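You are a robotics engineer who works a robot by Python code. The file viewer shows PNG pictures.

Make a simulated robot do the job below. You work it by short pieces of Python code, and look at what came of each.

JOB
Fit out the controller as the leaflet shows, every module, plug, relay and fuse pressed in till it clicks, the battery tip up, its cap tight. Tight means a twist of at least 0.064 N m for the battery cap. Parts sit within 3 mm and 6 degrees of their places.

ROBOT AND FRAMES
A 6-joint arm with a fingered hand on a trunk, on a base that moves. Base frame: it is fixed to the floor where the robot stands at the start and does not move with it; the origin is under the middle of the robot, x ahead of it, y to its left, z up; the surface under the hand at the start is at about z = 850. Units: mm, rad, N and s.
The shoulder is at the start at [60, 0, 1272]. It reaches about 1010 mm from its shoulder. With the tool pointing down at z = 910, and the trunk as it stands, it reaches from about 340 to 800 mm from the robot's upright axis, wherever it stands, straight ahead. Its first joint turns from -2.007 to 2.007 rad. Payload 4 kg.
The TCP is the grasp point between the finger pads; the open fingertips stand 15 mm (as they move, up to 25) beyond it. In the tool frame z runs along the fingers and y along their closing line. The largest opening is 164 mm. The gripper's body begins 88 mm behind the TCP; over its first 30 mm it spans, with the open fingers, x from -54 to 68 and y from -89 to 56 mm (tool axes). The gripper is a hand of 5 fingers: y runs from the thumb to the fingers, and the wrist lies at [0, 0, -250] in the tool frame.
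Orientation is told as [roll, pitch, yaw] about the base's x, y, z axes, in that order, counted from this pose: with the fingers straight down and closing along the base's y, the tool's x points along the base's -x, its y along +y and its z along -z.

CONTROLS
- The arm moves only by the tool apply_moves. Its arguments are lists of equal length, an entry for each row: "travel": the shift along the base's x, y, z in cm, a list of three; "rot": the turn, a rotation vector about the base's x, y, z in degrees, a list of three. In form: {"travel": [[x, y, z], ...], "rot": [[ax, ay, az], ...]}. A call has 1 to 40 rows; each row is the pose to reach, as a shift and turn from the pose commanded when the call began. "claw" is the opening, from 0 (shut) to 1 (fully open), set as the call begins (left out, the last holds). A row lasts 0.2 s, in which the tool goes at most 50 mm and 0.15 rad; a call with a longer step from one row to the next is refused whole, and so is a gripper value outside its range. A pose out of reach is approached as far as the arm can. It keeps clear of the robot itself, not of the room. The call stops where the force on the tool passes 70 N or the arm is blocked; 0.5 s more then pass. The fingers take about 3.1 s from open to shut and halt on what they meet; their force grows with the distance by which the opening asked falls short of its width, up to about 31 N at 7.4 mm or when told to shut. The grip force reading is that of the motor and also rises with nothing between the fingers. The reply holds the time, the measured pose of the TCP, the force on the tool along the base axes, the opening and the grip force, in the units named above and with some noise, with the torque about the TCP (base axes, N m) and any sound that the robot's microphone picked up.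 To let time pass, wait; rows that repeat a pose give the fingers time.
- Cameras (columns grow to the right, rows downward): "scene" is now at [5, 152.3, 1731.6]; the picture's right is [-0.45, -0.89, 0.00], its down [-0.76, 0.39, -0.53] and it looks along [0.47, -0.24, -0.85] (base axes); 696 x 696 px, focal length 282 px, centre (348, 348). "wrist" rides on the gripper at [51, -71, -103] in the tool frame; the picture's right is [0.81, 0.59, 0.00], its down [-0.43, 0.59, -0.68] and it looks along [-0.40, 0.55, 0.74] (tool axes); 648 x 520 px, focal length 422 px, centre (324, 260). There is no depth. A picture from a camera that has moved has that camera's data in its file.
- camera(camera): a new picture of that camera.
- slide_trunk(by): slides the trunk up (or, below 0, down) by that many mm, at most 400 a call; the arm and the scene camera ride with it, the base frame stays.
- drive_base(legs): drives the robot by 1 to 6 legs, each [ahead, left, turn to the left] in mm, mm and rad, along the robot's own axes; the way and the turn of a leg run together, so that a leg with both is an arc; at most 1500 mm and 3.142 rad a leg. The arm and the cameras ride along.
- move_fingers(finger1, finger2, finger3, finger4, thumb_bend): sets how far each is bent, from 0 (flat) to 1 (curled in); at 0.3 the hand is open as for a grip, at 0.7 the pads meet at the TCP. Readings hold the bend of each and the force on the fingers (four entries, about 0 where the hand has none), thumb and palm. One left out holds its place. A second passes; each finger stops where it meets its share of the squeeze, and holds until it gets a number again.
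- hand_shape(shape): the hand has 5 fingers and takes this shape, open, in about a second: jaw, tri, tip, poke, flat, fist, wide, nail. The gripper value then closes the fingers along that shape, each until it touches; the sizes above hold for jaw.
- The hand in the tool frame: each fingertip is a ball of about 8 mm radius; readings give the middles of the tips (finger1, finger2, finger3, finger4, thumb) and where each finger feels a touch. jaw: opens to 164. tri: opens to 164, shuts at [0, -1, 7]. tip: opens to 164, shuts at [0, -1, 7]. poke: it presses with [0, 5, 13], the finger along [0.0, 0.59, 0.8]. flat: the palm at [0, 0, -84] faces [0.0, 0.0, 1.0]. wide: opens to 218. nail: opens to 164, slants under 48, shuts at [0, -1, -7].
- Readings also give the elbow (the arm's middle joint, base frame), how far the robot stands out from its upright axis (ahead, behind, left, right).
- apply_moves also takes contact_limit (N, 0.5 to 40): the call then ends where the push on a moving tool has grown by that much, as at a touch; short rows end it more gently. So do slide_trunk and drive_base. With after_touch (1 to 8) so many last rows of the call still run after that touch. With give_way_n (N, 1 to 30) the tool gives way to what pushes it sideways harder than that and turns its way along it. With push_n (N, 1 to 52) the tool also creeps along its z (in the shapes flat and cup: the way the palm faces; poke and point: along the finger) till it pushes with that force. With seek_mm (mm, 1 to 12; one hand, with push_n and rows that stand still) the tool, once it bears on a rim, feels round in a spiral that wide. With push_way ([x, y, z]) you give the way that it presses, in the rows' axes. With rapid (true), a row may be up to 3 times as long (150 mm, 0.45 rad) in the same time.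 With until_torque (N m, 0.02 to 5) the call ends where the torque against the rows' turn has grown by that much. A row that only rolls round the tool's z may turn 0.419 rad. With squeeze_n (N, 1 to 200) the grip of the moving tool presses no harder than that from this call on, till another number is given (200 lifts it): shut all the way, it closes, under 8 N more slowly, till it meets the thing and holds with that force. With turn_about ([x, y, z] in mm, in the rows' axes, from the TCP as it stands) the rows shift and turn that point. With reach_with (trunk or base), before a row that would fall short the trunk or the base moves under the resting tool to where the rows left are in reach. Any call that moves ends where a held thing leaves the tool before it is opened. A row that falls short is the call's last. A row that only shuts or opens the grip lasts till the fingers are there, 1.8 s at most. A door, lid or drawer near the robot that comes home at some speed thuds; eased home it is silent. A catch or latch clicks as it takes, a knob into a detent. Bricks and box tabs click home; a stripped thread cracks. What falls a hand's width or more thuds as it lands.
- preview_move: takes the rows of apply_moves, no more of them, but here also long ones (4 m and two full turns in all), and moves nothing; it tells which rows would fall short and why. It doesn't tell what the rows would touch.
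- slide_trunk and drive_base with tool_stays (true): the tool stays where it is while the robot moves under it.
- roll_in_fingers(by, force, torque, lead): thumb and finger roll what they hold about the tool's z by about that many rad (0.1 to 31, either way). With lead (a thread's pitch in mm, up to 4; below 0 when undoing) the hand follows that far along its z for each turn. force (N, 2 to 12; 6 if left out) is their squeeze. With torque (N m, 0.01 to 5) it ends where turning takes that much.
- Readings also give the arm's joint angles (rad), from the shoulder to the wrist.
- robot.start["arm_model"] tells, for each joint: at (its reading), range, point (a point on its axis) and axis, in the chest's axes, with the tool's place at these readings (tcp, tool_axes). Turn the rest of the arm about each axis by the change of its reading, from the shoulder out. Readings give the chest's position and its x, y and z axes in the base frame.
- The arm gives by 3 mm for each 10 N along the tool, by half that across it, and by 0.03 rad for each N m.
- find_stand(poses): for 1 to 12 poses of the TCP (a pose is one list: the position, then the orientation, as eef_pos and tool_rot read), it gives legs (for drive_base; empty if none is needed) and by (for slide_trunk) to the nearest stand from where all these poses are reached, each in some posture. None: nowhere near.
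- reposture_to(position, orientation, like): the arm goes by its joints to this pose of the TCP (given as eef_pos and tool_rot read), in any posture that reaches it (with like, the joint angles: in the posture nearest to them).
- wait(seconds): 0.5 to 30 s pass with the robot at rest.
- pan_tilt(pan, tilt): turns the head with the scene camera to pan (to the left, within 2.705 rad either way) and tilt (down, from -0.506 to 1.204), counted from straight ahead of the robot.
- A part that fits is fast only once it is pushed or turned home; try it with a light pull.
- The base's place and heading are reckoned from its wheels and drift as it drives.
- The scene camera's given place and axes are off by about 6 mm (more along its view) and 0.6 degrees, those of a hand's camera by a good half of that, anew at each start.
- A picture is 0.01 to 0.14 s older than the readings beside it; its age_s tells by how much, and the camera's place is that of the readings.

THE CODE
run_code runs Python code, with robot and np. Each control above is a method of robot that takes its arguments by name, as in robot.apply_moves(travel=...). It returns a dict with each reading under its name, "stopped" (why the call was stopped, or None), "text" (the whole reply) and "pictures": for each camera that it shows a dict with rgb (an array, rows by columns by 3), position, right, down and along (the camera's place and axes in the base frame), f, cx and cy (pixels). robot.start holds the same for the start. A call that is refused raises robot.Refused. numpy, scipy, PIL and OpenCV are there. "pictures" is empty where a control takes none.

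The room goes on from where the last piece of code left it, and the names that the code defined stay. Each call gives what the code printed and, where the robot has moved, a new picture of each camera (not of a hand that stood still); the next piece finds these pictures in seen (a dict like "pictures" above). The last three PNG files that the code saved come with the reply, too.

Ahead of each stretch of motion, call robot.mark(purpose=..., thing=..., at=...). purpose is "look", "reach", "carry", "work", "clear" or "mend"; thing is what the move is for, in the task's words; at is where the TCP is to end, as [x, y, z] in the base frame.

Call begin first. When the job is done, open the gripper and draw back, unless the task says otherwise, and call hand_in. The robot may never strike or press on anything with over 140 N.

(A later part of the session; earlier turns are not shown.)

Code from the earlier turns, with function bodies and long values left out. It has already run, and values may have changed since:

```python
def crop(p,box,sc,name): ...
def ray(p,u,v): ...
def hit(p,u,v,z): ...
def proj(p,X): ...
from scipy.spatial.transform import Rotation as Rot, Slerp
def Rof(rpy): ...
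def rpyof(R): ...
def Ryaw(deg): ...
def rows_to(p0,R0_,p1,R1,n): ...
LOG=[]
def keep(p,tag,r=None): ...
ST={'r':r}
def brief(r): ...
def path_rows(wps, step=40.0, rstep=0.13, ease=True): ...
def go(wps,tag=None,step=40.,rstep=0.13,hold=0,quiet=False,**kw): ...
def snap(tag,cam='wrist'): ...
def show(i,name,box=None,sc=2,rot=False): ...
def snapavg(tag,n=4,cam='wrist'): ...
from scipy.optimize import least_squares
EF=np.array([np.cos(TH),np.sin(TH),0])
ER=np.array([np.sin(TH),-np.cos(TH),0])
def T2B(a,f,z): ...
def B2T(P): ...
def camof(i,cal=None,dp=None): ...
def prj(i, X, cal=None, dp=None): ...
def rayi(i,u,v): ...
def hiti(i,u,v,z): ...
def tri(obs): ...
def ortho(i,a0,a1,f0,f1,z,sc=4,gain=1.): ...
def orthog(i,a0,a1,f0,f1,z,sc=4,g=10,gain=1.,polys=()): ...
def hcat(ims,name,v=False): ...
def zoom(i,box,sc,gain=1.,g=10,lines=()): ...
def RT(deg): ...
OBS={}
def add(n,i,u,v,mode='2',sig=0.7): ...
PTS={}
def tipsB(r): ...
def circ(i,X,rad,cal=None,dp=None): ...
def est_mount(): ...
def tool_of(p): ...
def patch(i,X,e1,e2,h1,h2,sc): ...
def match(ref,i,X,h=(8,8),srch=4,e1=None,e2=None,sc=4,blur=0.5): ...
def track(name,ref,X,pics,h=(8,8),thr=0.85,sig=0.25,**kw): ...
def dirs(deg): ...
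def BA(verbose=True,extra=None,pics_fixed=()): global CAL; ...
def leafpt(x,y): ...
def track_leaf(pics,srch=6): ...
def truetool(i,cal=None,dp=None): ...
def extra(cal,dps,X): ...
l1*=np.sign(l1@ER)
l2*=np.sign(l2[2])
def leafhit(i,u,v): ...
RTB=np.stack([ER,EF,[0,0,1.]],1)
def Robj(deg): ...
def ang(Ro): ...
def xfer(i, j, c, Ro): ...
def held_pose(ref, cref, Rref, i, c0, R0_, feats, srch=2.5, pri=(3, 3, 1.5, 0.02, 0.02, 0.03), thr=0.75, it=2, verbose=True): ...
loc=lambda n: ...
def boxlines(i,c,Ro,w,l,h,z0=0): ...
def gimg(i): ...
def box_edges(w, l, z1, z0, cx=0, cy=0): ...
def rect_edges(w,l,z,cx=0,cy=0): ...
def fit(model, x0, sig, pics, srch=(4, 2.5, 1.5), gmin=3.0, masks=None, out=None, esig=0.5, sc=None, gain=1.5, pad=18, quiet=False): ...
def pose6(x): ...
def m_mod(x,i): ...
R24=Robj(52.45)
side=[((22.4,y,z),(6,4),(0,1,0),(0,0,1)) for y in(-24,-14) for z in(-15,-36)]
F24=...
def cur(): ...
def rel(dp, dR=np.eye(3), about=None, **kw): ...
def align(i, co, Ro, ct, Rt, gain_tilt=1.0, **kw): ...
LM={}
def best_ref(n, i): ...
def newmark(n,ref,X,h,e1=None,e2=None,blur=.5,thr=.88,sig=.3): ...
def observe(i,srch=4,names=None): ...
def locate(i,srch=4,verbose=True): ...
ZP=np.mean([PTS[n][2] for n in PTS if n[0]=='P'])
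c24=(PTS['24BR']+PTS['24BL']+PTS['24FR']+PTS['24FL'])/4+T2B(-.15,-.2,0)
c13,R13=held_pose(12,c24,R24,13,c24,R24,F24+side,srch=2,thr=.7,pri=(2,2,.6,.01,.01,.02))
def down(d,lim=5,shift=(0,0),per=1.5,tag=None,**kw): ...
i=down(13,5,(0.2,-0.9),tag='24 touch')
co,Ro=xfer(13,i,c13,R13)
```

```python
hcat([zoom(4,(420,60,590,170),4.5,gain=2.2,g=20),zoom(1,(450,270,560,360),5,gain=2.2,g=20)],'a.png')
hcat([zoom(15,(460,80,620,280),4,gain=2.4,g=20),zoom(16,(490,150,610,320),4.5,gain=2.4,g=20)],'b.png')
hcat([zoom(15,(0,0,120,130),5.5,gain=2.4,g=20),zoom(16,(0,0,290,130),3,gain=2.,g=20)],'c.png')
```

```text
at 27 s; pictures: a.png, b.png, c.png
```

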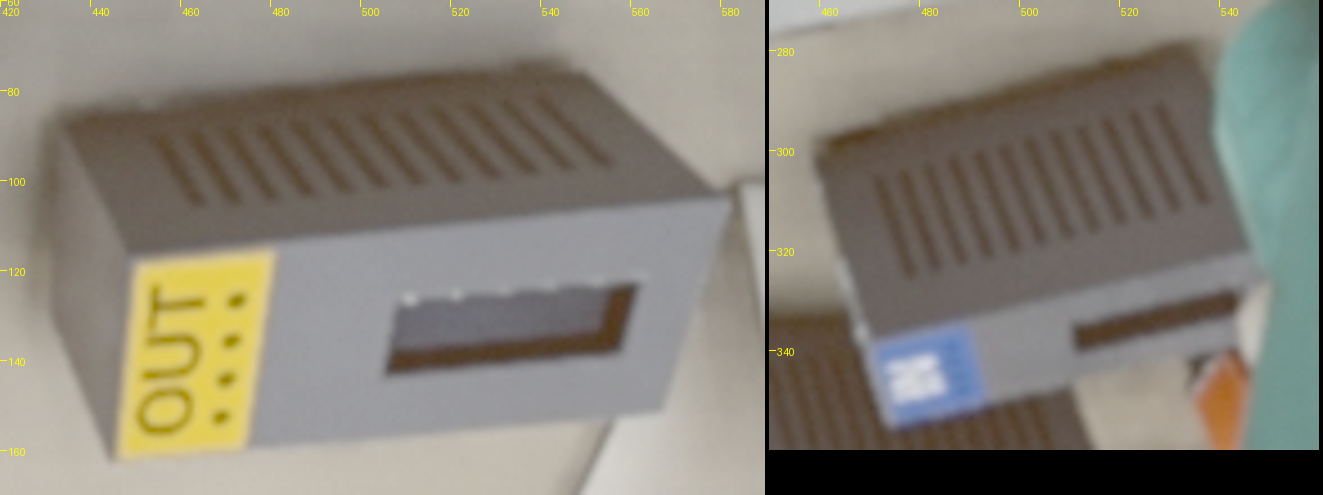

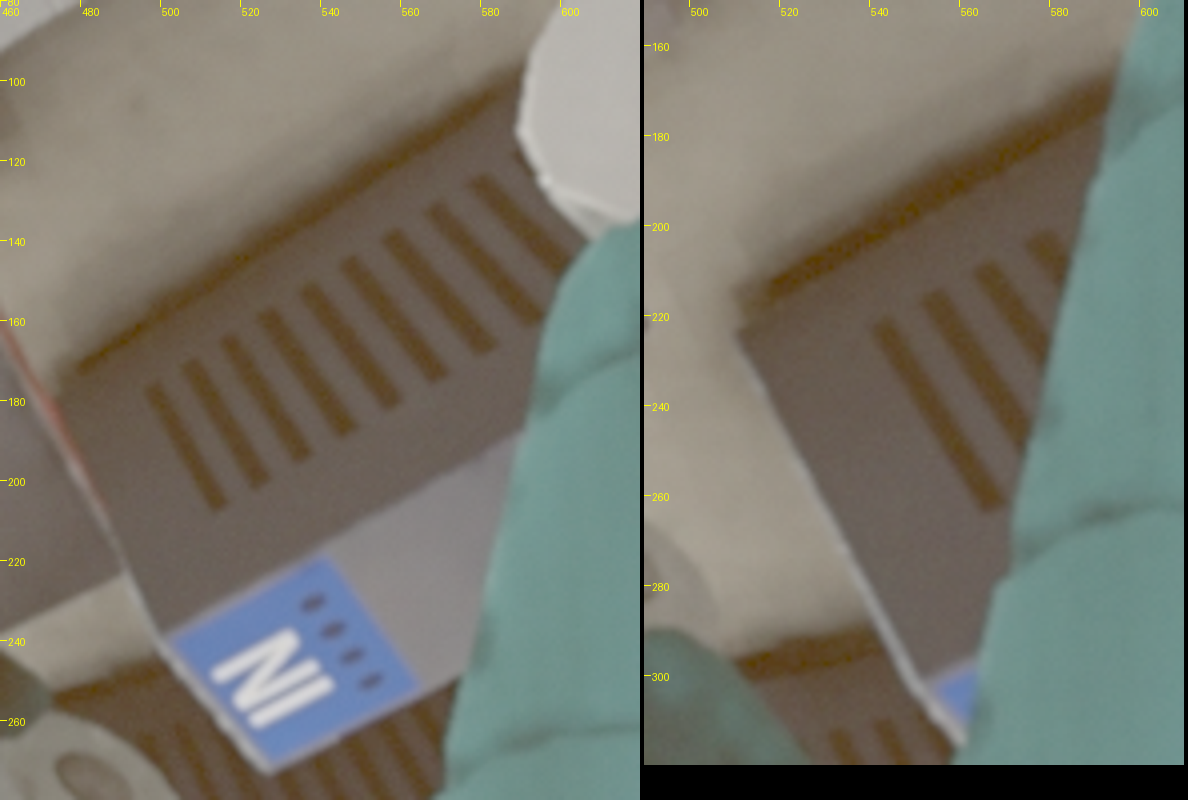

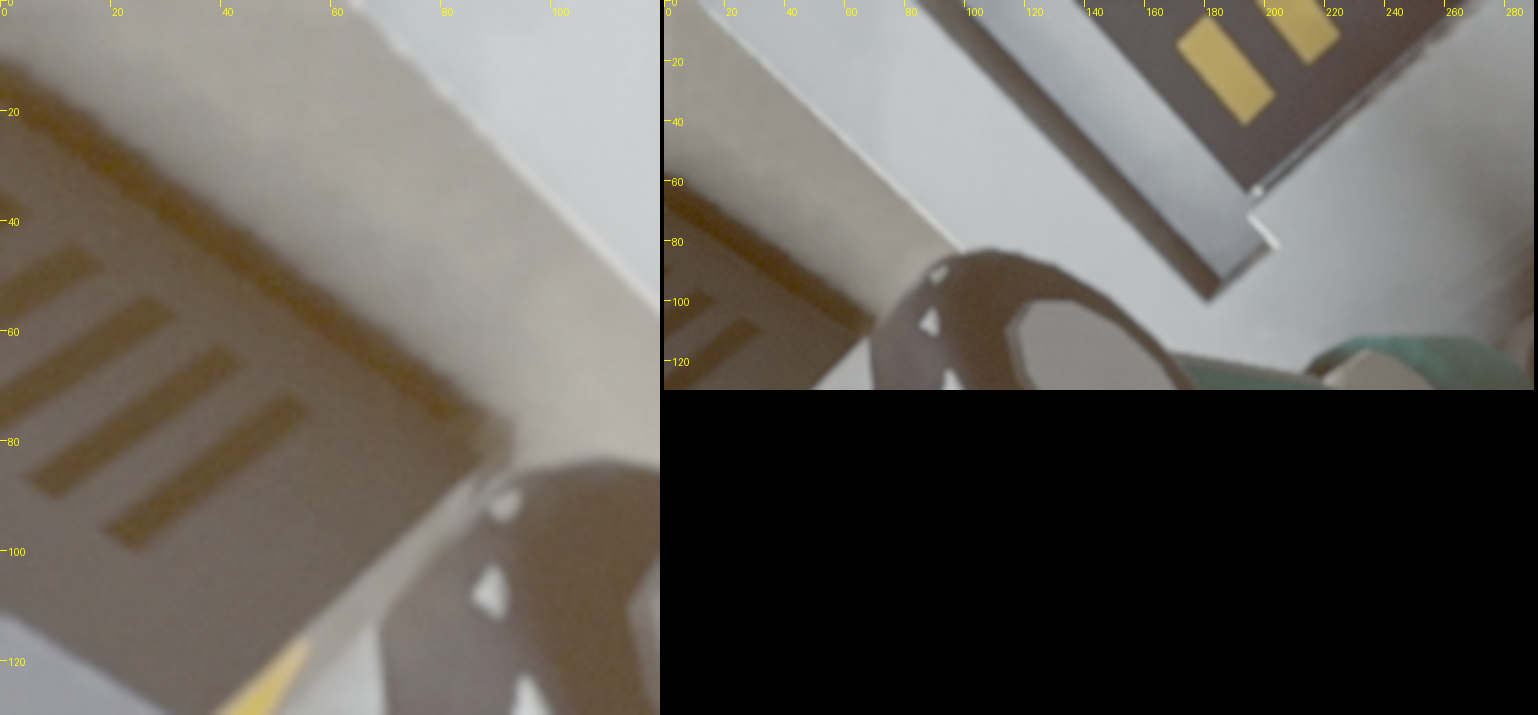

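```python
def press(n,seek=None,rows=3,tag=None,**kw):
    if seek: kw['seek_mm']=seek
    r=robot.apply_moves(travel=[[0,0,0]]*rows,rot=[[0,0,0]]*rows,push_n=n,**kw);ST['r']=r;brief(r)
    if tag: return snap(tag)
i=press(20,2,tag='24 pressed')
locate(i);co,Ro=xfer(13,i,c13,R13);print(B2T(co),ang(Ro))
co,Ro=held_pose(12,c24,R24,i,co,Ro,F24+side,srch=3,thr=.7,pri=(2,2,2,.03,.03,.02));print(B2T(co),ang(Ro))
```

```text
t: 43.7 | eef_pos: [400.9, -125.8, 926.7] | tool_rot: [-0.007, -0.088, -0.351] | contact_force: [0.0, 2.7, 8.1] | mean force: [-0.29, 1.26, 3.85] | ft_torque: [-0.1, 0.0, 0.04] | grip_width: 47.9 | grasp_force: 30.9 | bend: [0.27, 0.61, 0.61, 0.27, 0.58] | finger forces: [0.1, 19.0, 19.8, 0.1, 36.7, 0.0] | fingertips: [[88.2, -29.8, 5.2], [18.2, 21.7, 4.9], [-17.2, 22.9, 4.9], [-90.2, -29.1, 5.1], [0.8, -33.3, 7.1]] | touch: [-, [17.8, 17.1, 4.1], [-16.9, 18.2, 5.7], -, [0.4, -27.5, 5.2]] | joints allow a turn about the tool's z of: [4.363, -1.745] | the tool went since the first touch: [-3.4, 1.8, -3.1]
pic 18 24 pressed
located 18 marks 20 plate 3 med 0.11 max 1.44 [-0.78 -0.73  0.88] [2.38 0.77 0.45]
[-10.1  419.54 934.68] [ 4.99 -0.12 -0.82]
held 8 of 11 res px [ 0.3  0.   0.1 -0.  -0.3  0.2 -0.7  0.3 -0.1 -0.   0.2 -0.1  0.6 -0.  -0.1 -0.4] moved [ 1.58  1.67 -1.21] [0.65 2.67 1.24]
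[ -8.52 421.21 933.47] [5.63 2.56 0.44]
at 44 s; pictures: scene, wrist
```

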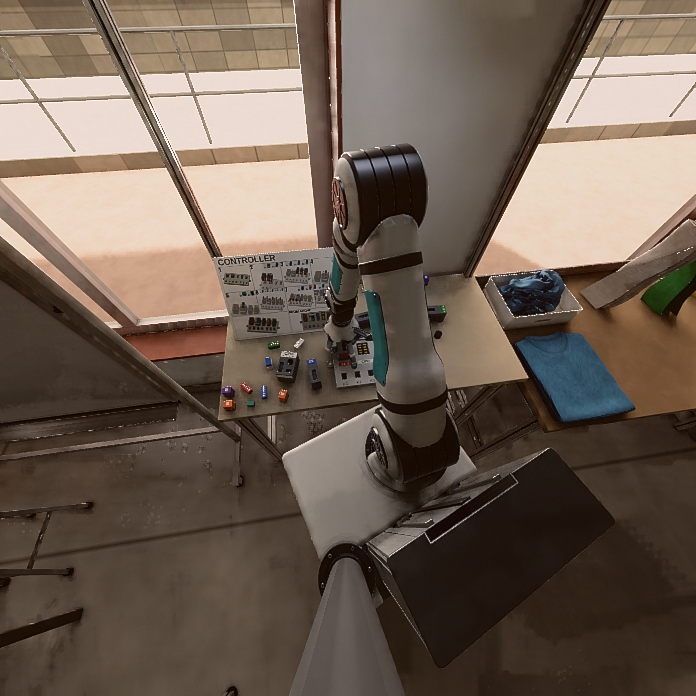

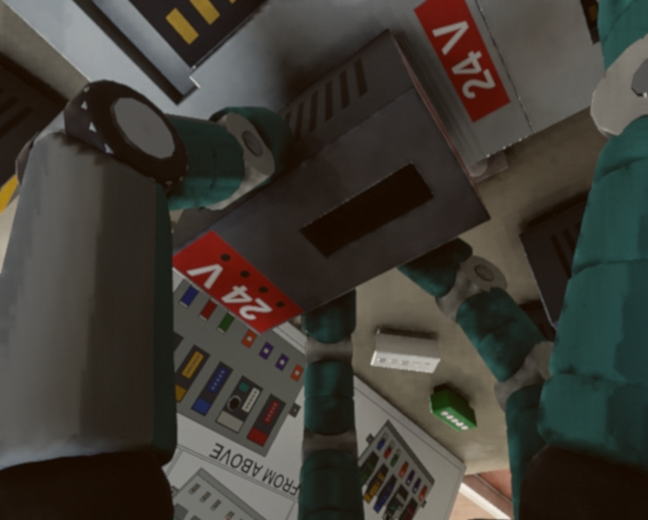

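```python
c16,R16=xfer(13,16,c13,R13);c16=c16+T2B(0.5,0,-0.2)
FF=F24+[((x,y,0),(4,4)) for x in(-6.3,6.3) for y in(-34,2.7)]+[((22.4,y,z),(5,4),(0,1,0),(0,0,1)) for y in(-29,-20) for z in(-16,-46)]+[((-22.3,-43.6,0),(3,3))]
for i in (17,18):
    c0,Rr=xfer(16,i,c16,R16);co,Ro=held_pose(16,c16,R16,i,c0,Rr,FF,srch=3,thr=.8,pri=(2,2,2,.03,.03,.02));print(i,B2T(co),ang(Ro),'foot',B2T(co-Ro[:,2]*62.5))
c18,R18=co,Ro
hcat([orthog(j,25,100,405,470,ZP-7,9,gain=1.6,g=5) for j in (16,1)],'a.png')
hcat([orthog(j,25,100,405,470,ZP,9,gain=1.6,g=5) for j in (16,1)],'b.png')
zoom(18,(150,0,520,350),3,gain=1.8,g=20,lines=boxlines(18,co,Ro,44.6,87.1,54.5)).save('c.png')
```

```text
held 16 of 16 res px [-0.2 -0.1  0.  -0.   0.1  0.  -0.  -0.1 -0.  -0.1  0.  -0.1  0.1 -0.1  0.2  1.8 -0.1 -0.3  0.5 -0.4 -0.   0.4 -0.4 -0.  -0.   0.1 -0.2  0.1 -0.1  0.2  0.  -0.3] moved [ 0.25 -0.34  0.11] [0.69 0.11 0.49]
17 [ -8.56 423.92 938.26] [ 0.67 -0.07  0.23] foot [ -8.49 424.65 875.76]
held 16 of 16 res px [-0.2 -0.  -0.1 -0.1  0.1  0.1 -0.1  0.1  0.1 -0.1  0.  -0.  -0.   0.   0.4  1.2  0.3 -0.6  0.5 -0.3 -0.2  0.2 -0.4  0.1  0.3 -0.  -0.3  0.1  0.2  0.1 -0.5 -0.5] moved [ 1.86 -0.4   0.83] [0.28 1.05 1.01]
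18 [ -7.74 419.15 935.32] [5.27 0.93 0.2 ] foot [ -8.77 424.89 873.09]
at 44 s; pictures: a.png, b.png, c.png
```

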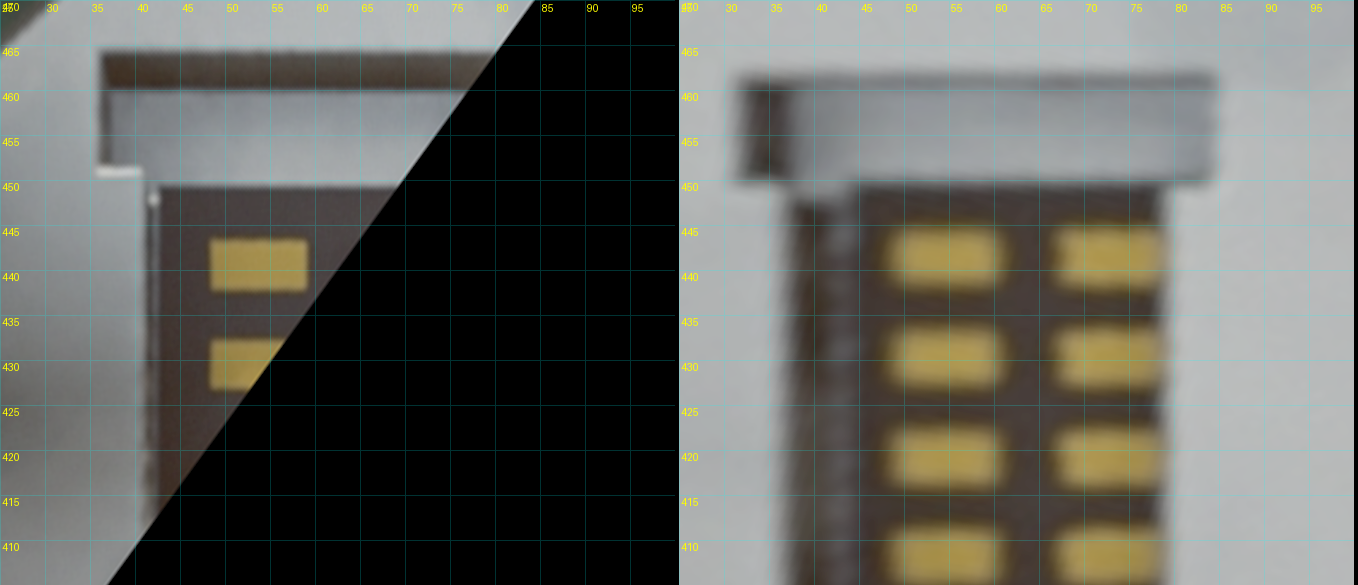

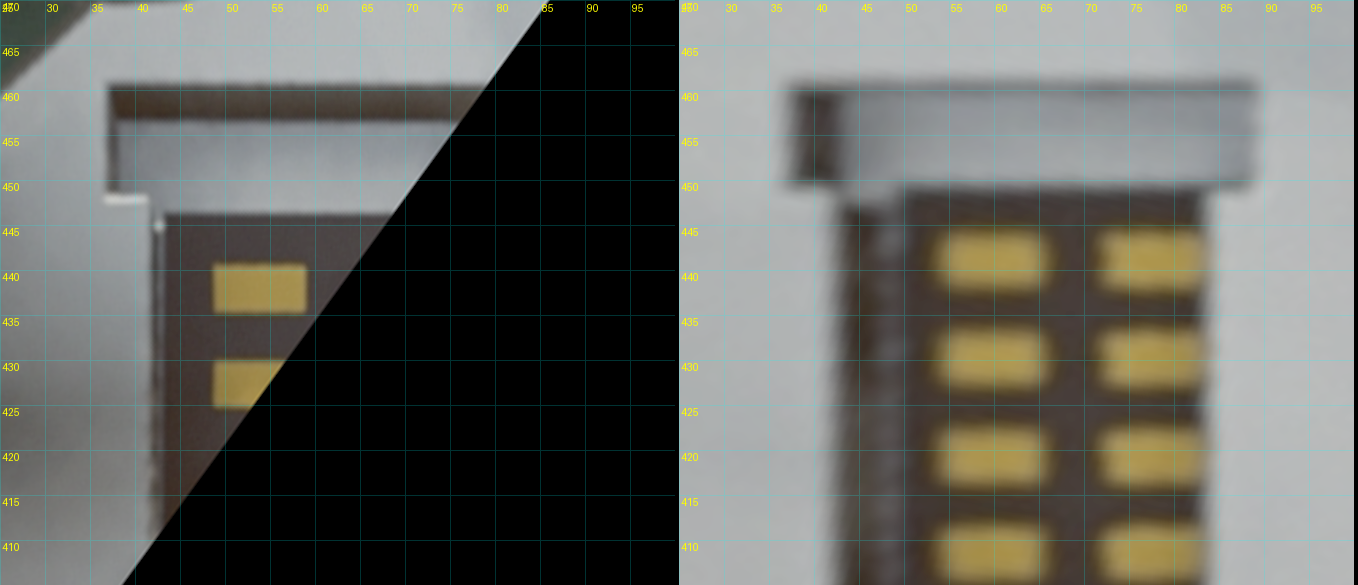

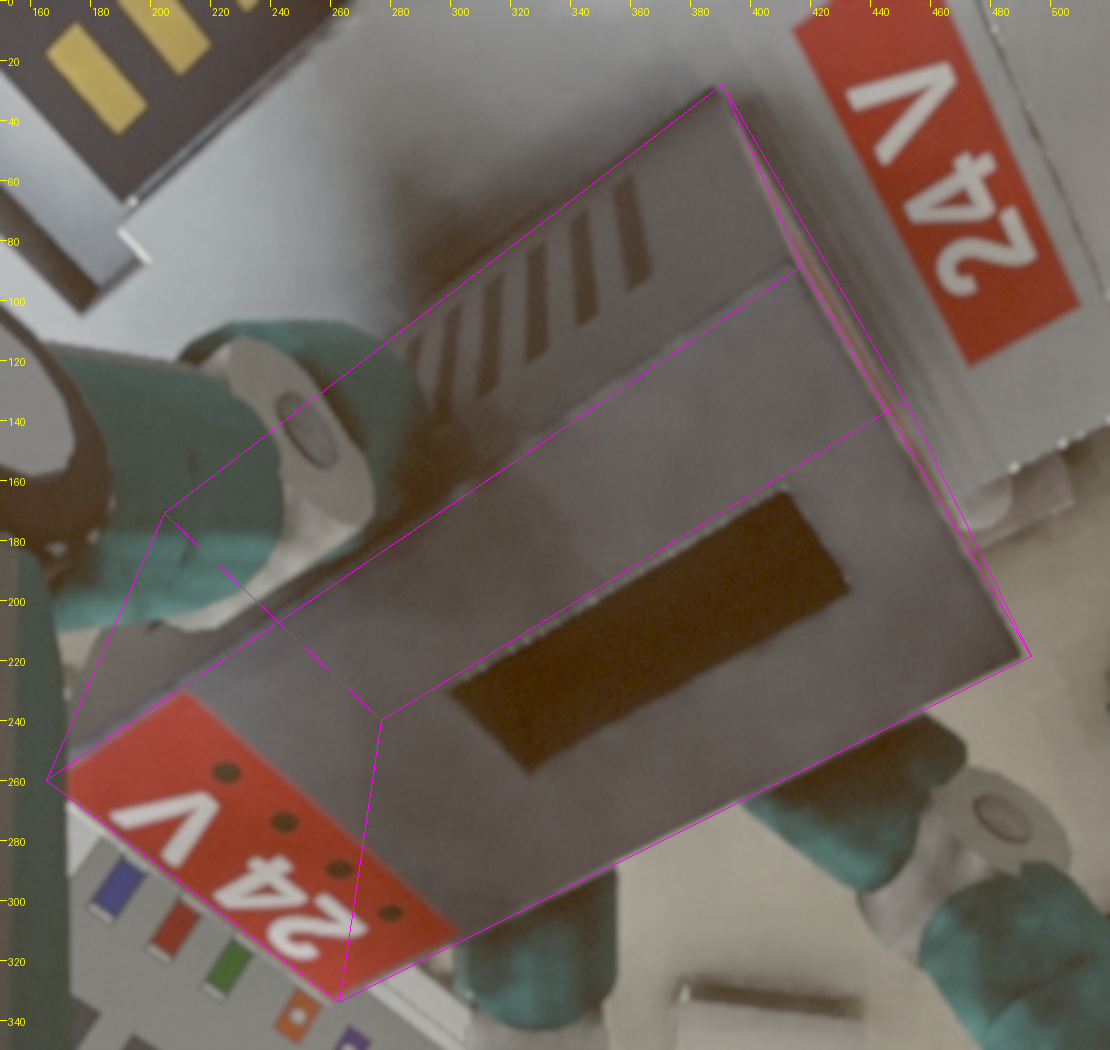

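```python
robot.mark(purpose='mend',thing='24 V module',at=list(T2B(-12,423,928)))
P,R=truetool(18);piv=c18+R18@[0,36,-62.5]
dR=Rot.from_rotvec(np.radians(-3.4*ER-0.5*EF+np.array([0,0,-0.2]))).as_matrix()
i=rel(T2B(0,-0.5,1.9),dR,about=piv-P,step=2.5,rstep=0.02,tag='24 levelled',hold=1)
def track24(i):
    locate(i);c0,Rr=xfer(16,i,c16,R16);co,Ro=held_pose(16,c16,R16,i,c0,Rr,FF,srch=3,thr=.8,pri=(2,2,2,.03,.03,.02),verbose=False);print(i,B2T(co),ang(Ro),'foot',B2T(co-Ro[:,2]*62.5),'F',np.array(ST['r']['contact_force'])@RTB);return co,Ro
track24(i)
def slide(v,lim,per=0.7,tag=None,**kw):
    v=T2B(*v);n=int(np.ceil(np.linalg.norm(v)/per))
    r=robot.apply_moves(travel=[[float(a) for a in v*(k+1)/n/10] for k in range(n)],rot=[[0,0,0]]*n,contact_limit=lim,**kw);ST['r']=r;brief(r)
    if tag: return snap(tag)
i=slide((0,-2.5,0),5,tag='24 slid');track24(i)
```

```text
t: 45.0 | eef_pos: [403.7, -126.9, 929.4] | tool_rot: [-0.015, -0.029, -0.353] | contact_force: [-0.8, 1.0, -0.3] | ft_torque: [-0.04, -0.05, 0.0] | grip_width: 47.7 | grasp_force: 31.4 | bend: [0.27, 0.61, 0.61, 0.27, 0.58] | finger forces: [0.0, 18.2, 19.1, 0.0, 37.4, 0.1] | fingertips: [[88.2, -29.8, 5.2], [18.2, 21.7, 4.9], [-16.3, 21.0, 5.1], [-90.2, -29.1, 5.1], [0.8, -33.3, 7.1]] | touch: [-, [17.7, 16.7, 4.6], [-16.7, 17.9, 5.3], -, [-0.5, -28.8, 5.3]] | joints allow a turn about the tool's z of: [4.363, -1.571]
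pic 19 24 levelled
located 19 marks 18 plate 3 med 0.12 max 0.89 [-1.44 -0.06 -0.35] [ 1.57  1.06 -0.9 ]
19 [ -7.65 422.59 937.58] [ 2.28  0.8  -0.03] foot [ -8.52 425.08 875.14] F [-0.68 -1.09 -0.3 ]
t: 45.9 | eef_pos: [401.9, -127.0, 928.9] | tool_rot: [-0.015, -0.03, -0.351] | contact_force: [0.7, 0.2, -1.5] | ft_torque: [-0.07, -0.08, 0.05] | grip_width: 47.7 | grasp_force: 30.8 | bend: [0.27, 0.6, 0.61, 0.27, 0.58] | finger forces: [0.1, 17.7, 19.1, 0.0, 37.6, 0.0] | fingertips: [[88.2, -29.8, 5.2], [18.2, 21.7, 4.9], [-16.3, 21.0, 5.1], [-90.2, -29.1, 5.1], [0.8, -33.3, 7.1]] | touch: [-, [17.9, 18.1, 5.3], [-17.4, 17.8, 6.2], -, [-0.4, -28.4, 6.0]] | joints allow a turn about the tool's z of: [4.363, -1.571]
pic 20 24 slid
located 20 marks 18 plate 3 med 0.11 max 1.62 [-0.29 -0.13 -0.29] [ 0.17 -0.98 -1.88]
20 [ -7.82 420.37 937.09] [ 2.92  0.71 -0.11] foot [ -8.58 423.55 874.68] F [-0.42  0.59 -1.5 ]
at 46 s; pictures: scene, wrist
```

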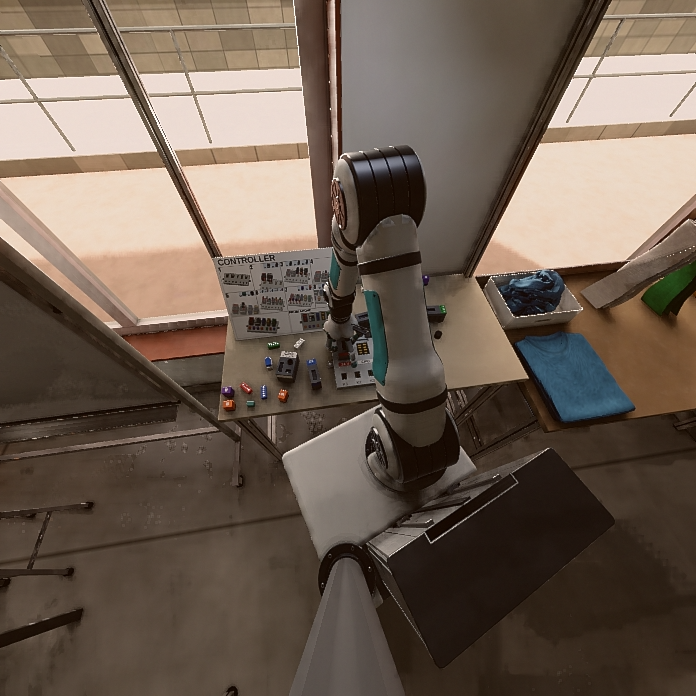

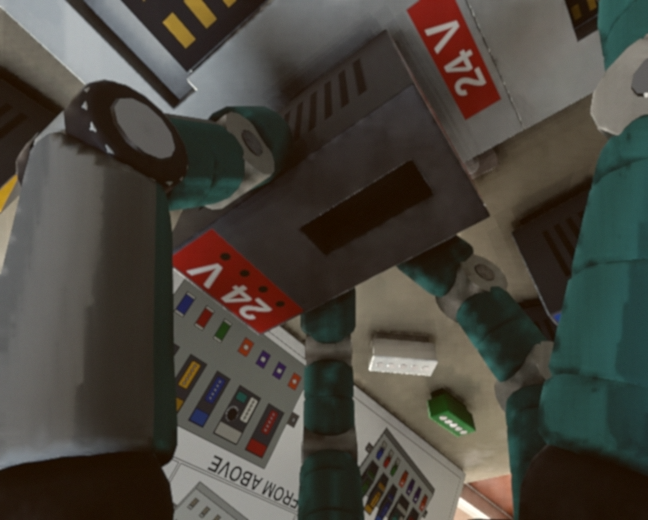

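```python
co,Ro=track24(20);P,R=truetool(20)
robot.mark(purpose='work',thing='24 V module',at=list(T2B(-12,424,922)))
dR=Rot.from_rotvec(np.radians(-2.0*ER-0.3*EF)).as_matrix()
i=rel(T2B(0,0,-5),dR,about=co-Ro[:,2]*60-P,step=1.2,rstep=0.02,tag='24 in',contact_limit=8);track24(i)
```

```text
located 20 marks 18 plate 3 med 0.11 max 1.62 [-0.29 -0.13 -0.29] [ 0.17 -0.98 -1.88]
20 [ -7.82 420.37 937.09] [ 2.92  0.71 -0.11] foot [ -8.58 423.55 874.68] F [-0.42  0.59 -1.5 ]
t: 47.5 | eef_pos: [402.3, -125.8, 928.9] | tool_rot: [-0.026, -0.009, -0.353] | contact_force: [-0.5, 1.4, 1.6] | ft_torque: [-0.04, -0.09, -0.02] | grip_width: 47.8 | grasp_force: 30.8 | bend: [0.27, 0.6, 0.61, 0.27, 0.58] | finger forces: [0.1, 17.2, 20.1, 0.1, 37.7, 0.1] | fingertips: [[88.2, -29.8, 5.2], [18.2, 22.1, 5.6], [-16.3, 21.0, 5.1], [-90.2, -29.1, 5.1], [0.8, -33.3, 7.1]] | touch: [-, [18.0, 16.4, 6.2], [-17.3, 17.4, 5.3], -, [0.6, -27.6, 6.6]] | joints allow a turn about the tool's z of: [4.363, -1.571] | stopped in row 5: the force on the tool changed by as much as was asked; the commanded pose now lies on the row's line, as far along as the tool got
STOPPED stopped in row 5: the force on the tool changed by as much as was asked; the commanded pose now lies on the row's line, as far along as the tool got
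pic 21 24 in
located 21 marks 16 plate 2 med 0.15 max 0.44 [ 0.16 -0.45 -0.51] [-0.27  0.41 -1.55]
21 [ -8.44 420.48 936.92] [ 2.95  0.07 -0.22] foot [ -8.5 423.7 874.5] F [-1.16 -0.93  1.6 ]
at 47 s; pictures: scene, wrist
```

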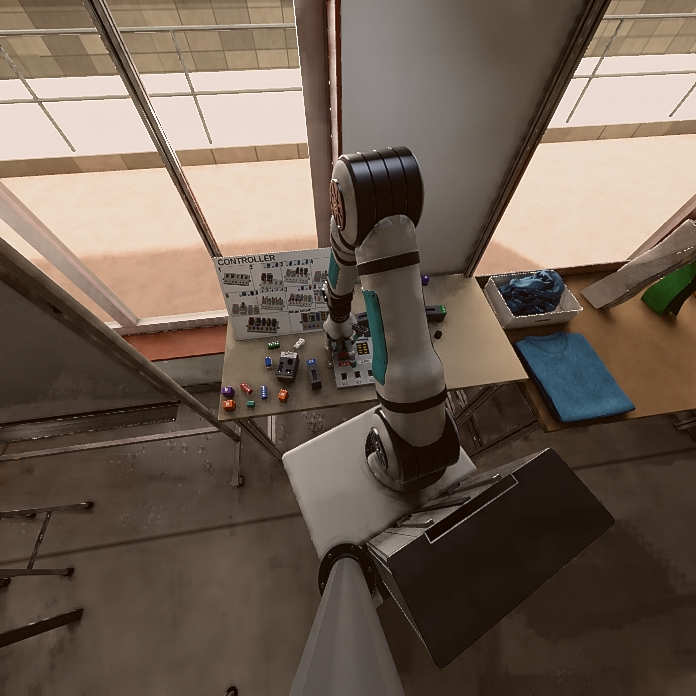

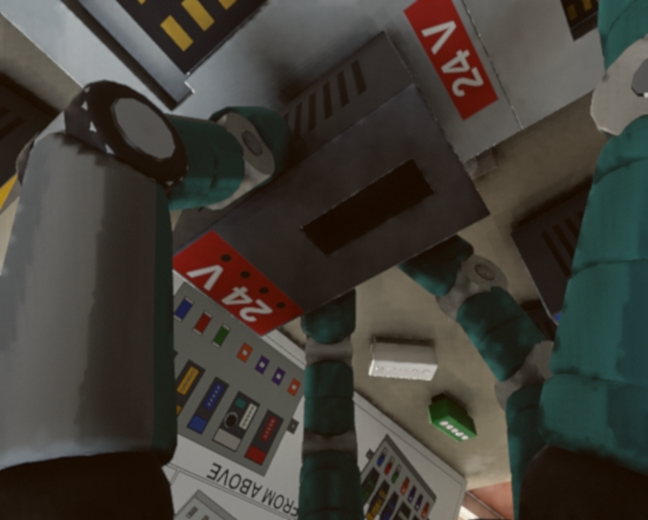

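```python
robot.mark(purpose='mend',thing='24 V module',at=list(T2B(-12,419,928)))
v=T2B(0,-3,0.3);n=4
r=robot.apply_moves(travel=[[float(a) for a in v*min(k+1,n)/n/10] for k in range(n+3)],rot=[[0,0,0]]*(n+3));ST['r']=r;brief(r)
i=snap('24 slid2');track24(i);print(np.array(r['mean force'])@RTB)
```

```text
t: 48.9 | eef_pos: [400.7, -125.4, 927.6] | tool_rot: [-0.017, -0.007, -0.353] | contact_force: [3.8, 1.5, -2.4] | mean force: [3.66, 1.03, -1.3] | ft_torque: [0.09, -0.16, 0.12] | grip_width: 47.8 | grasp_force: 31.0 | bend: [0.27, 0.6, 0.6, 0.27, 0.58] | finger forces: [0.0, 17.6, 19.5, 0.0, 35.7, 0.1] | fingertips: [[88.2, -29.8, 5.2], [18.6, 22.3, 5.5], [-17.2, 23.0, 5.1], [-90.2, -29.1, 5.1], [0.8, -33.3, 7.1]] | touch: [-, [17.7, 16.6, 5.9], [-17.7, 18.8, 5.3], -, [0.3, -28.1, 6.1]] | joints allow a turn about the tool's z of: [4.363, -1.571]
pic 22 24 slid2
located 22 marks 15 plate 2 med 0.12 max 0.43 [-0.22 -1.21  0.72] [ 0.67  0.81 -1.24]
22 [ -7.85 418.88 936.6 ] [2.25 0.64 0.1 ] foot [ -8.56 421.33 874.15] F [-2.67  3.09 -2.4 ]
[-2.18  3.11 -1.3 ]
at 49 s; pictures: scene, wrist
```

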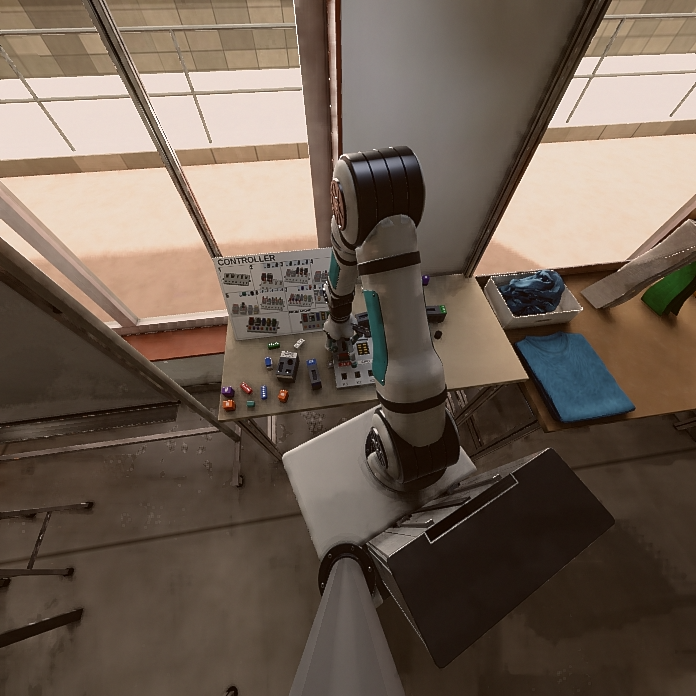

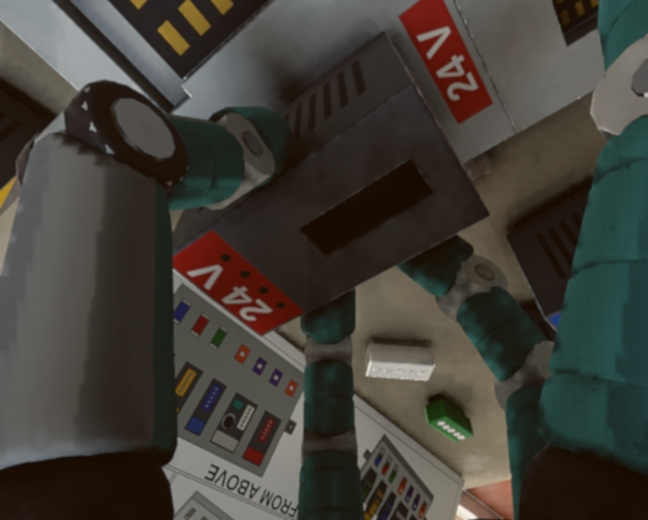

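```python
robot.mark(purpose='work',thing='24 V module',at=list(T2B(-12,421,921)))
co,Ro=track24(22);P,R=truetool(22)
dR=Rot.from_rotvec(np.radians(-1.2*ER)).as_matrix()
i=rel(T2B(-0.5,0.8,-6),dR,about=co-Ro[:,2]*60-P,step=1.2,rstep=0.02,tag='24 in2',contact_limit=9);track24(i)
```

```text
located 22 marks 15 plate 2 med 0.12 max 0.43 [-0.22 -1.21  0.72] [ 0.67  0.81 -1.24]
22 [ -7.85 418.88 936.6 ] [2.25 0.64 0.1 ] foot [ -8.56 421.33 874.15] F [-2.67  3.09 -2.4 ]
t: 50.6 | eef_pos: [403.1, -125.9, 923.4] | tool_rot: [-0.021, 0.013, -0.353] | contact_force: [2.5, -1.1, 4.2] | ft_torque: [-0.07, -0.03, 0.07] | grip_width: 47.8 | grasp_force: 31.2 | bend: [0.27, 0.6, 0.61, 0.27, 0.58] | finger forces: [0.0, 17.8, 18.9, 0.0, 37.5, 0.1] | fingertips: [[88.2, -29.8, 5.2], [18.6, 22.3, 5.5], [-17.2, 23.4, 5.4], [-90.2, -29.1, 5.1], [0.8, -33.3, 7.1]] | touch: [-, [18.5, 16.8, 5.7], [-17.4, 18.1, 4.7], -, [0.5, -27.7, 5.9]] | joints allow a turn about the tool's z of: [4.363, -1.571]
pic 23 24 in2
located 23 marks 14 plate 2 med 0.17 max 0.48 [-0.35 -0.78  0.4 ] [ 2.    0.7  -0.54]
23 [ -8.53 420.71 932.25] [ 0.74 -0.03 -0.19] foot [ -8.5  421.51 869.75] F [0.21 2.72 4.2 ]
at 51 s; pictures: scene, wrist
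```

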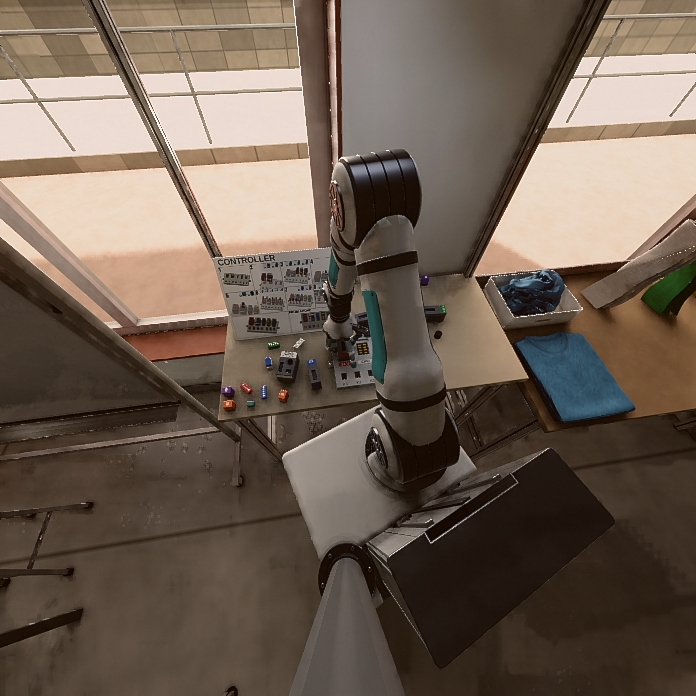

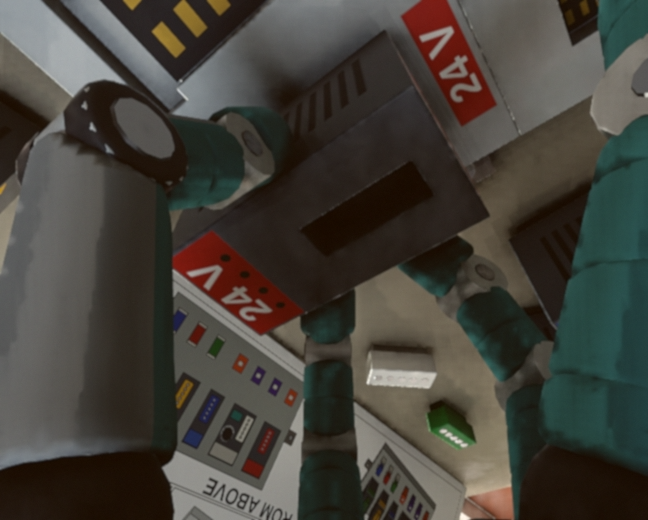

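```python
i=down(9,25,(0,0.9),per=1.2,tag='24 click');track24(i)
```

```text
t: 52.5 | eef_pos: [403.2, -127.5, 920.3] | tool_rot: [-0.023, 0.013, -0.354] | contact_force: [-0.2, -3.4, 19.7] | ft_torque: [-0.11, 0.05, 0.03] | grip_width: 49.4 | grasp_force: 30.9 | bend: [0.27, 0.61, 0.61, 0.27, 0.58] | finger forces: [0.0, 16.1, 17.0, 0.0, 36.8, 0.0] | fingertips: [[88.2, -29.8, 5.2], [15.2, 24.4, 5.2], [-13.3, 24.1, 5.2], [-90.2, -29.1, 5.1], [0.1, -30.7, 4.3]] | touch: [-, [14.9, 19.1, 4.7], [-15.5, 19.8, 5.0], -, [-0.7, -26.8, 5.2]] | joints allow a turn about the tool's z of: [4.363, -1.571] | heard: snap
pic 24 24 click
located 24 marks 13 plate 2 med 0.16 max 1.55 [0.03 0.16 0.25] [ 1.67  1.   -0.27]
24 [ -9.16 421.98 931.09] [-0.28 -0.26 -0.18] foot [ -8.87 421.67 868.59] F [ 3.28  0.93 19.7 ]
at 53 s; pictures: scene, wrist
```

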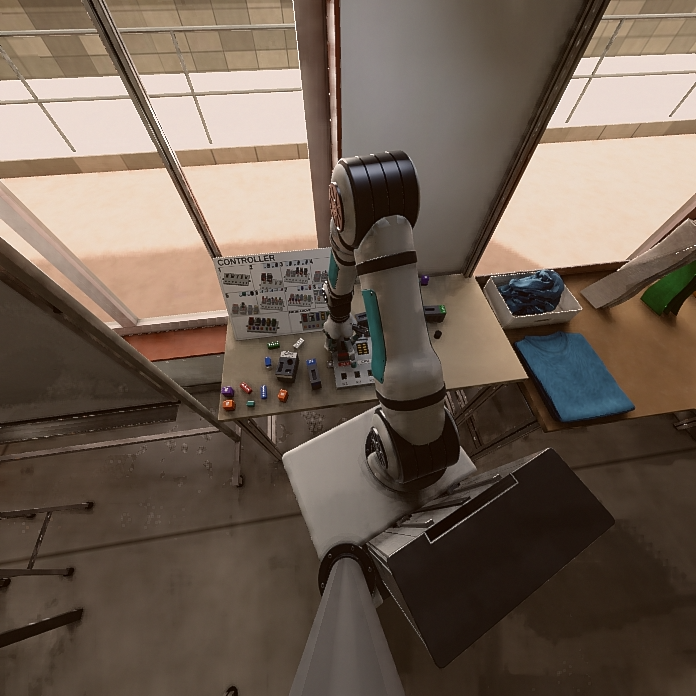

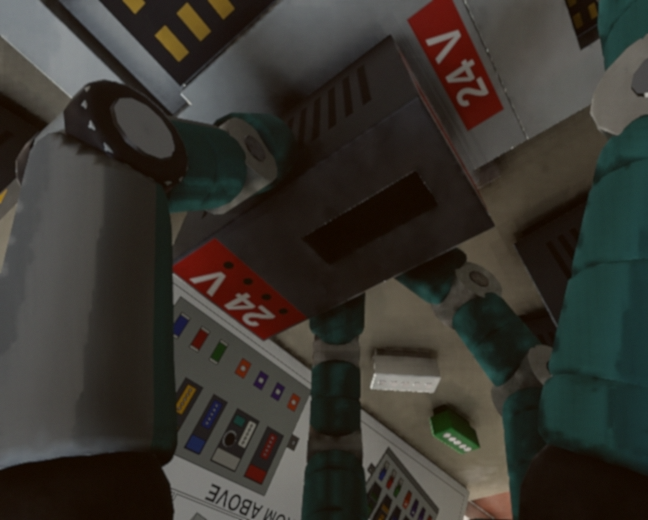

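```python
def pull(d,n=3):
    r=robot.apply_moves(travel=[[0,0,d*min(k+1,n)/n/10] for k in range(n+2)],rot=[[0,0,0]]*(n+2));ST['r']=r;brief(r);return r
robot.mark(purpose='work',thing='24 V module',at=list(T2B(-12,421,924)))
r=pull(9)
if r['mean force'][2]<-3.5:
    robot.mark(purpose='clear',thing='24 V module',at=list(T2B(-12,421,970)))
    r=robot.apply_moves(travel=[[0,0,-0.15]],rot=[[0,0,0]],claw=0.42);brief(r)
    i=snap('24 released')
    robot.mark(purpose='reach',thing='CPU module',at=list(T2B(-207,378,912)))
    go([(T2B(-14,420,965),RT(0)),(T2B(-70,400,1000),RT(-4))],'to CPU',claw=0.46)
    i=go([(T2B(-203,378,968),RT(-12))],'over CPU',hold=1)
    show(i-1,'a.png');show(i,'b.png')
```

```text
t: 53.6 | eef_pos: [401.3, -126.4, 920.5] | tool_rot: [-0.022, 0.019, -0.352] | contact_force: [1.4, -4.6, -2.4] | mean force: [1.6, -4.12, -2.96] | ft_torque: [-0.07, 0.04, 0.05] | grip_width: 49.2 | grasp_force: 31.0 | bend: [0.27, 0.61, 0.61, 0.27, 0.58] | finger forces: [0.0, 14.3, 15.2, 0.0, 33.6, 0.0] | fingertips: [[88.2, -29.8, 5.2], [14.5, 24.7, 5.5], [-14.0, 25.2, 5.3], [-90.2, -29.1, 5.1], [0.1, -30.7, 4.3]] | touch: [-, [13.9, 19.2, 4.5], [-14.0, 20.2, 4.8], -, [-0.1, -27.3, 4.6]] | joints allow a turn about the tool's z of: [4.363, -1.571]
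at 54 s; pictures: scene, wrist
```

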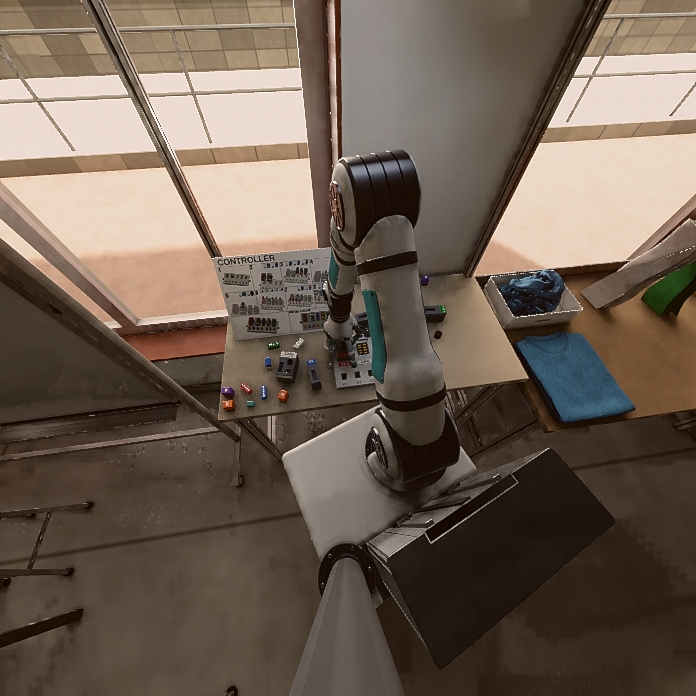

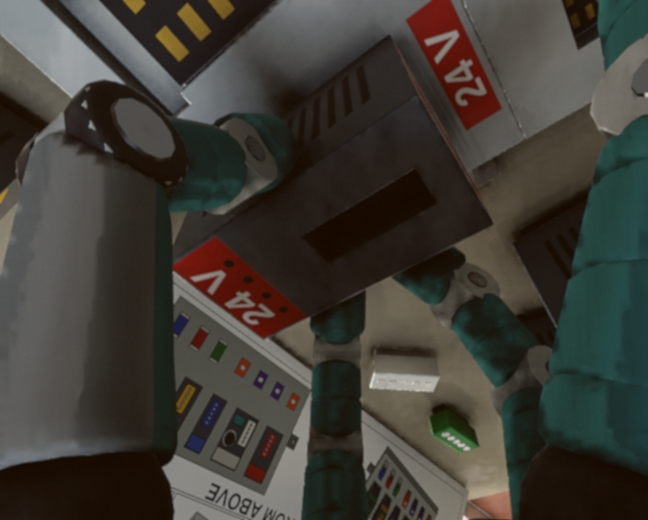

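```python
robot.mark(purpose='clear',thing='24 V module',at=list(T2B(-12,421,970)))
r=robot.apply_moves(travel=[[0,0,-0.1]],rot=[[0,0,0]],claw=0.42);ST['r']=r;brief(r)
i=snap('24 released')
robot.mark(purpose='reach',thing='CPU module',at=list(T2B(-207,378,912)))
go([(T2B(-14,420,965),RT(0)),(T2B(-70,400,1000),RT(-4))],'to CPU',claw=0.46)
i=go([(T2B(-203,378,968),RT(-12))],'over CPU',hold=1)
show(i-1,'a.png');show(i,'b.png')
```

```text
t: 54.3 | eef_pos: [403.5, -125.6, 921.0] | tool_rot: [-0.022, 0.019, -0.352] | contact_force: [-0.3, -0.9, 1.6] | ft_torque: [-0.04, 0.0, 0.02] | grip_width: 52.0 | grasp_force: 0.2 | bend: [0.27, 0.6, 0.6, 0.27, 0.57] | finger forces: [0.1, 0.4, 0.4, 0.1, 2.0, 0.1] | fingertips: [[88.2, -29.8, 5.2], [15.1, 26.2, 5.5], [-14.4, 25.1, 5.2], [-90.2, -29.1, 5.1], [-0.2, -33.8, 6.3]] | touch: [-, [15.4, 17.4, 5.3], [-15.6, 19.1, 5.1], -, [0.5, -27.0, 5.8]] | joints allow a turn about the tool's z of: [4.363, -1.571]
pic 25 24 released
t: 55.7 | eef_pos: [401.1, -64.5, 998.9] | tool_rot: [-0.002, -0.002, -0.408] | contact_force: [0.4, -0.3, -1.0] | ft_torque: [0.02, -0.03, -0.01] | grip_width: 75.8 | grasp_force: 0.2 | bend: [0.0, 0.52, 0.52, 0.0, 0.51] | finger forces: [0.1, 0.1, 0.0, 0.1, 0.0, 0.0] | fingertips: [[112.6, -36.3, -11.2], [26.4, 37.4, 6.3], [-27.2, 36.0, 6.3], [-112.4, -36.8, -9.9], [-0.4, -45.6, 6.1]] | joints allow a turn about the tool's z of: [4.189, -1.745]
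pic 26 to CPU
t: 57.3 | eef_pos: [423.3, 66.8, 967.9] | tool_rot: [0.001, 0.001, -0.547] | contact_force: [-0.9, 0.2, 0.8] | ft_torque: [-0.03, -0.01, 0.02] | grip_width: 75.9 | grasp_force: 0.0 | bend: [0.0, 0.52, 0.52, 0.0, 0.51] | finger forces: [0.0, 0.1, 0.0, 0.1, 0.1, 0.0] | fingertips: [[112.6, -36.3, -11.2], [26.0, 36.6, 6.1], [-27.2, 36.0, 6.3], [-113.3, -36.3, -11.1], [-0.4, -45.6, 6.1]] | joints allow a turn about the tool's z of: [3.665, -2.094]
pic 27 over CPU
at 57 s; pictures: scene, wrist, a.png, b.png
```

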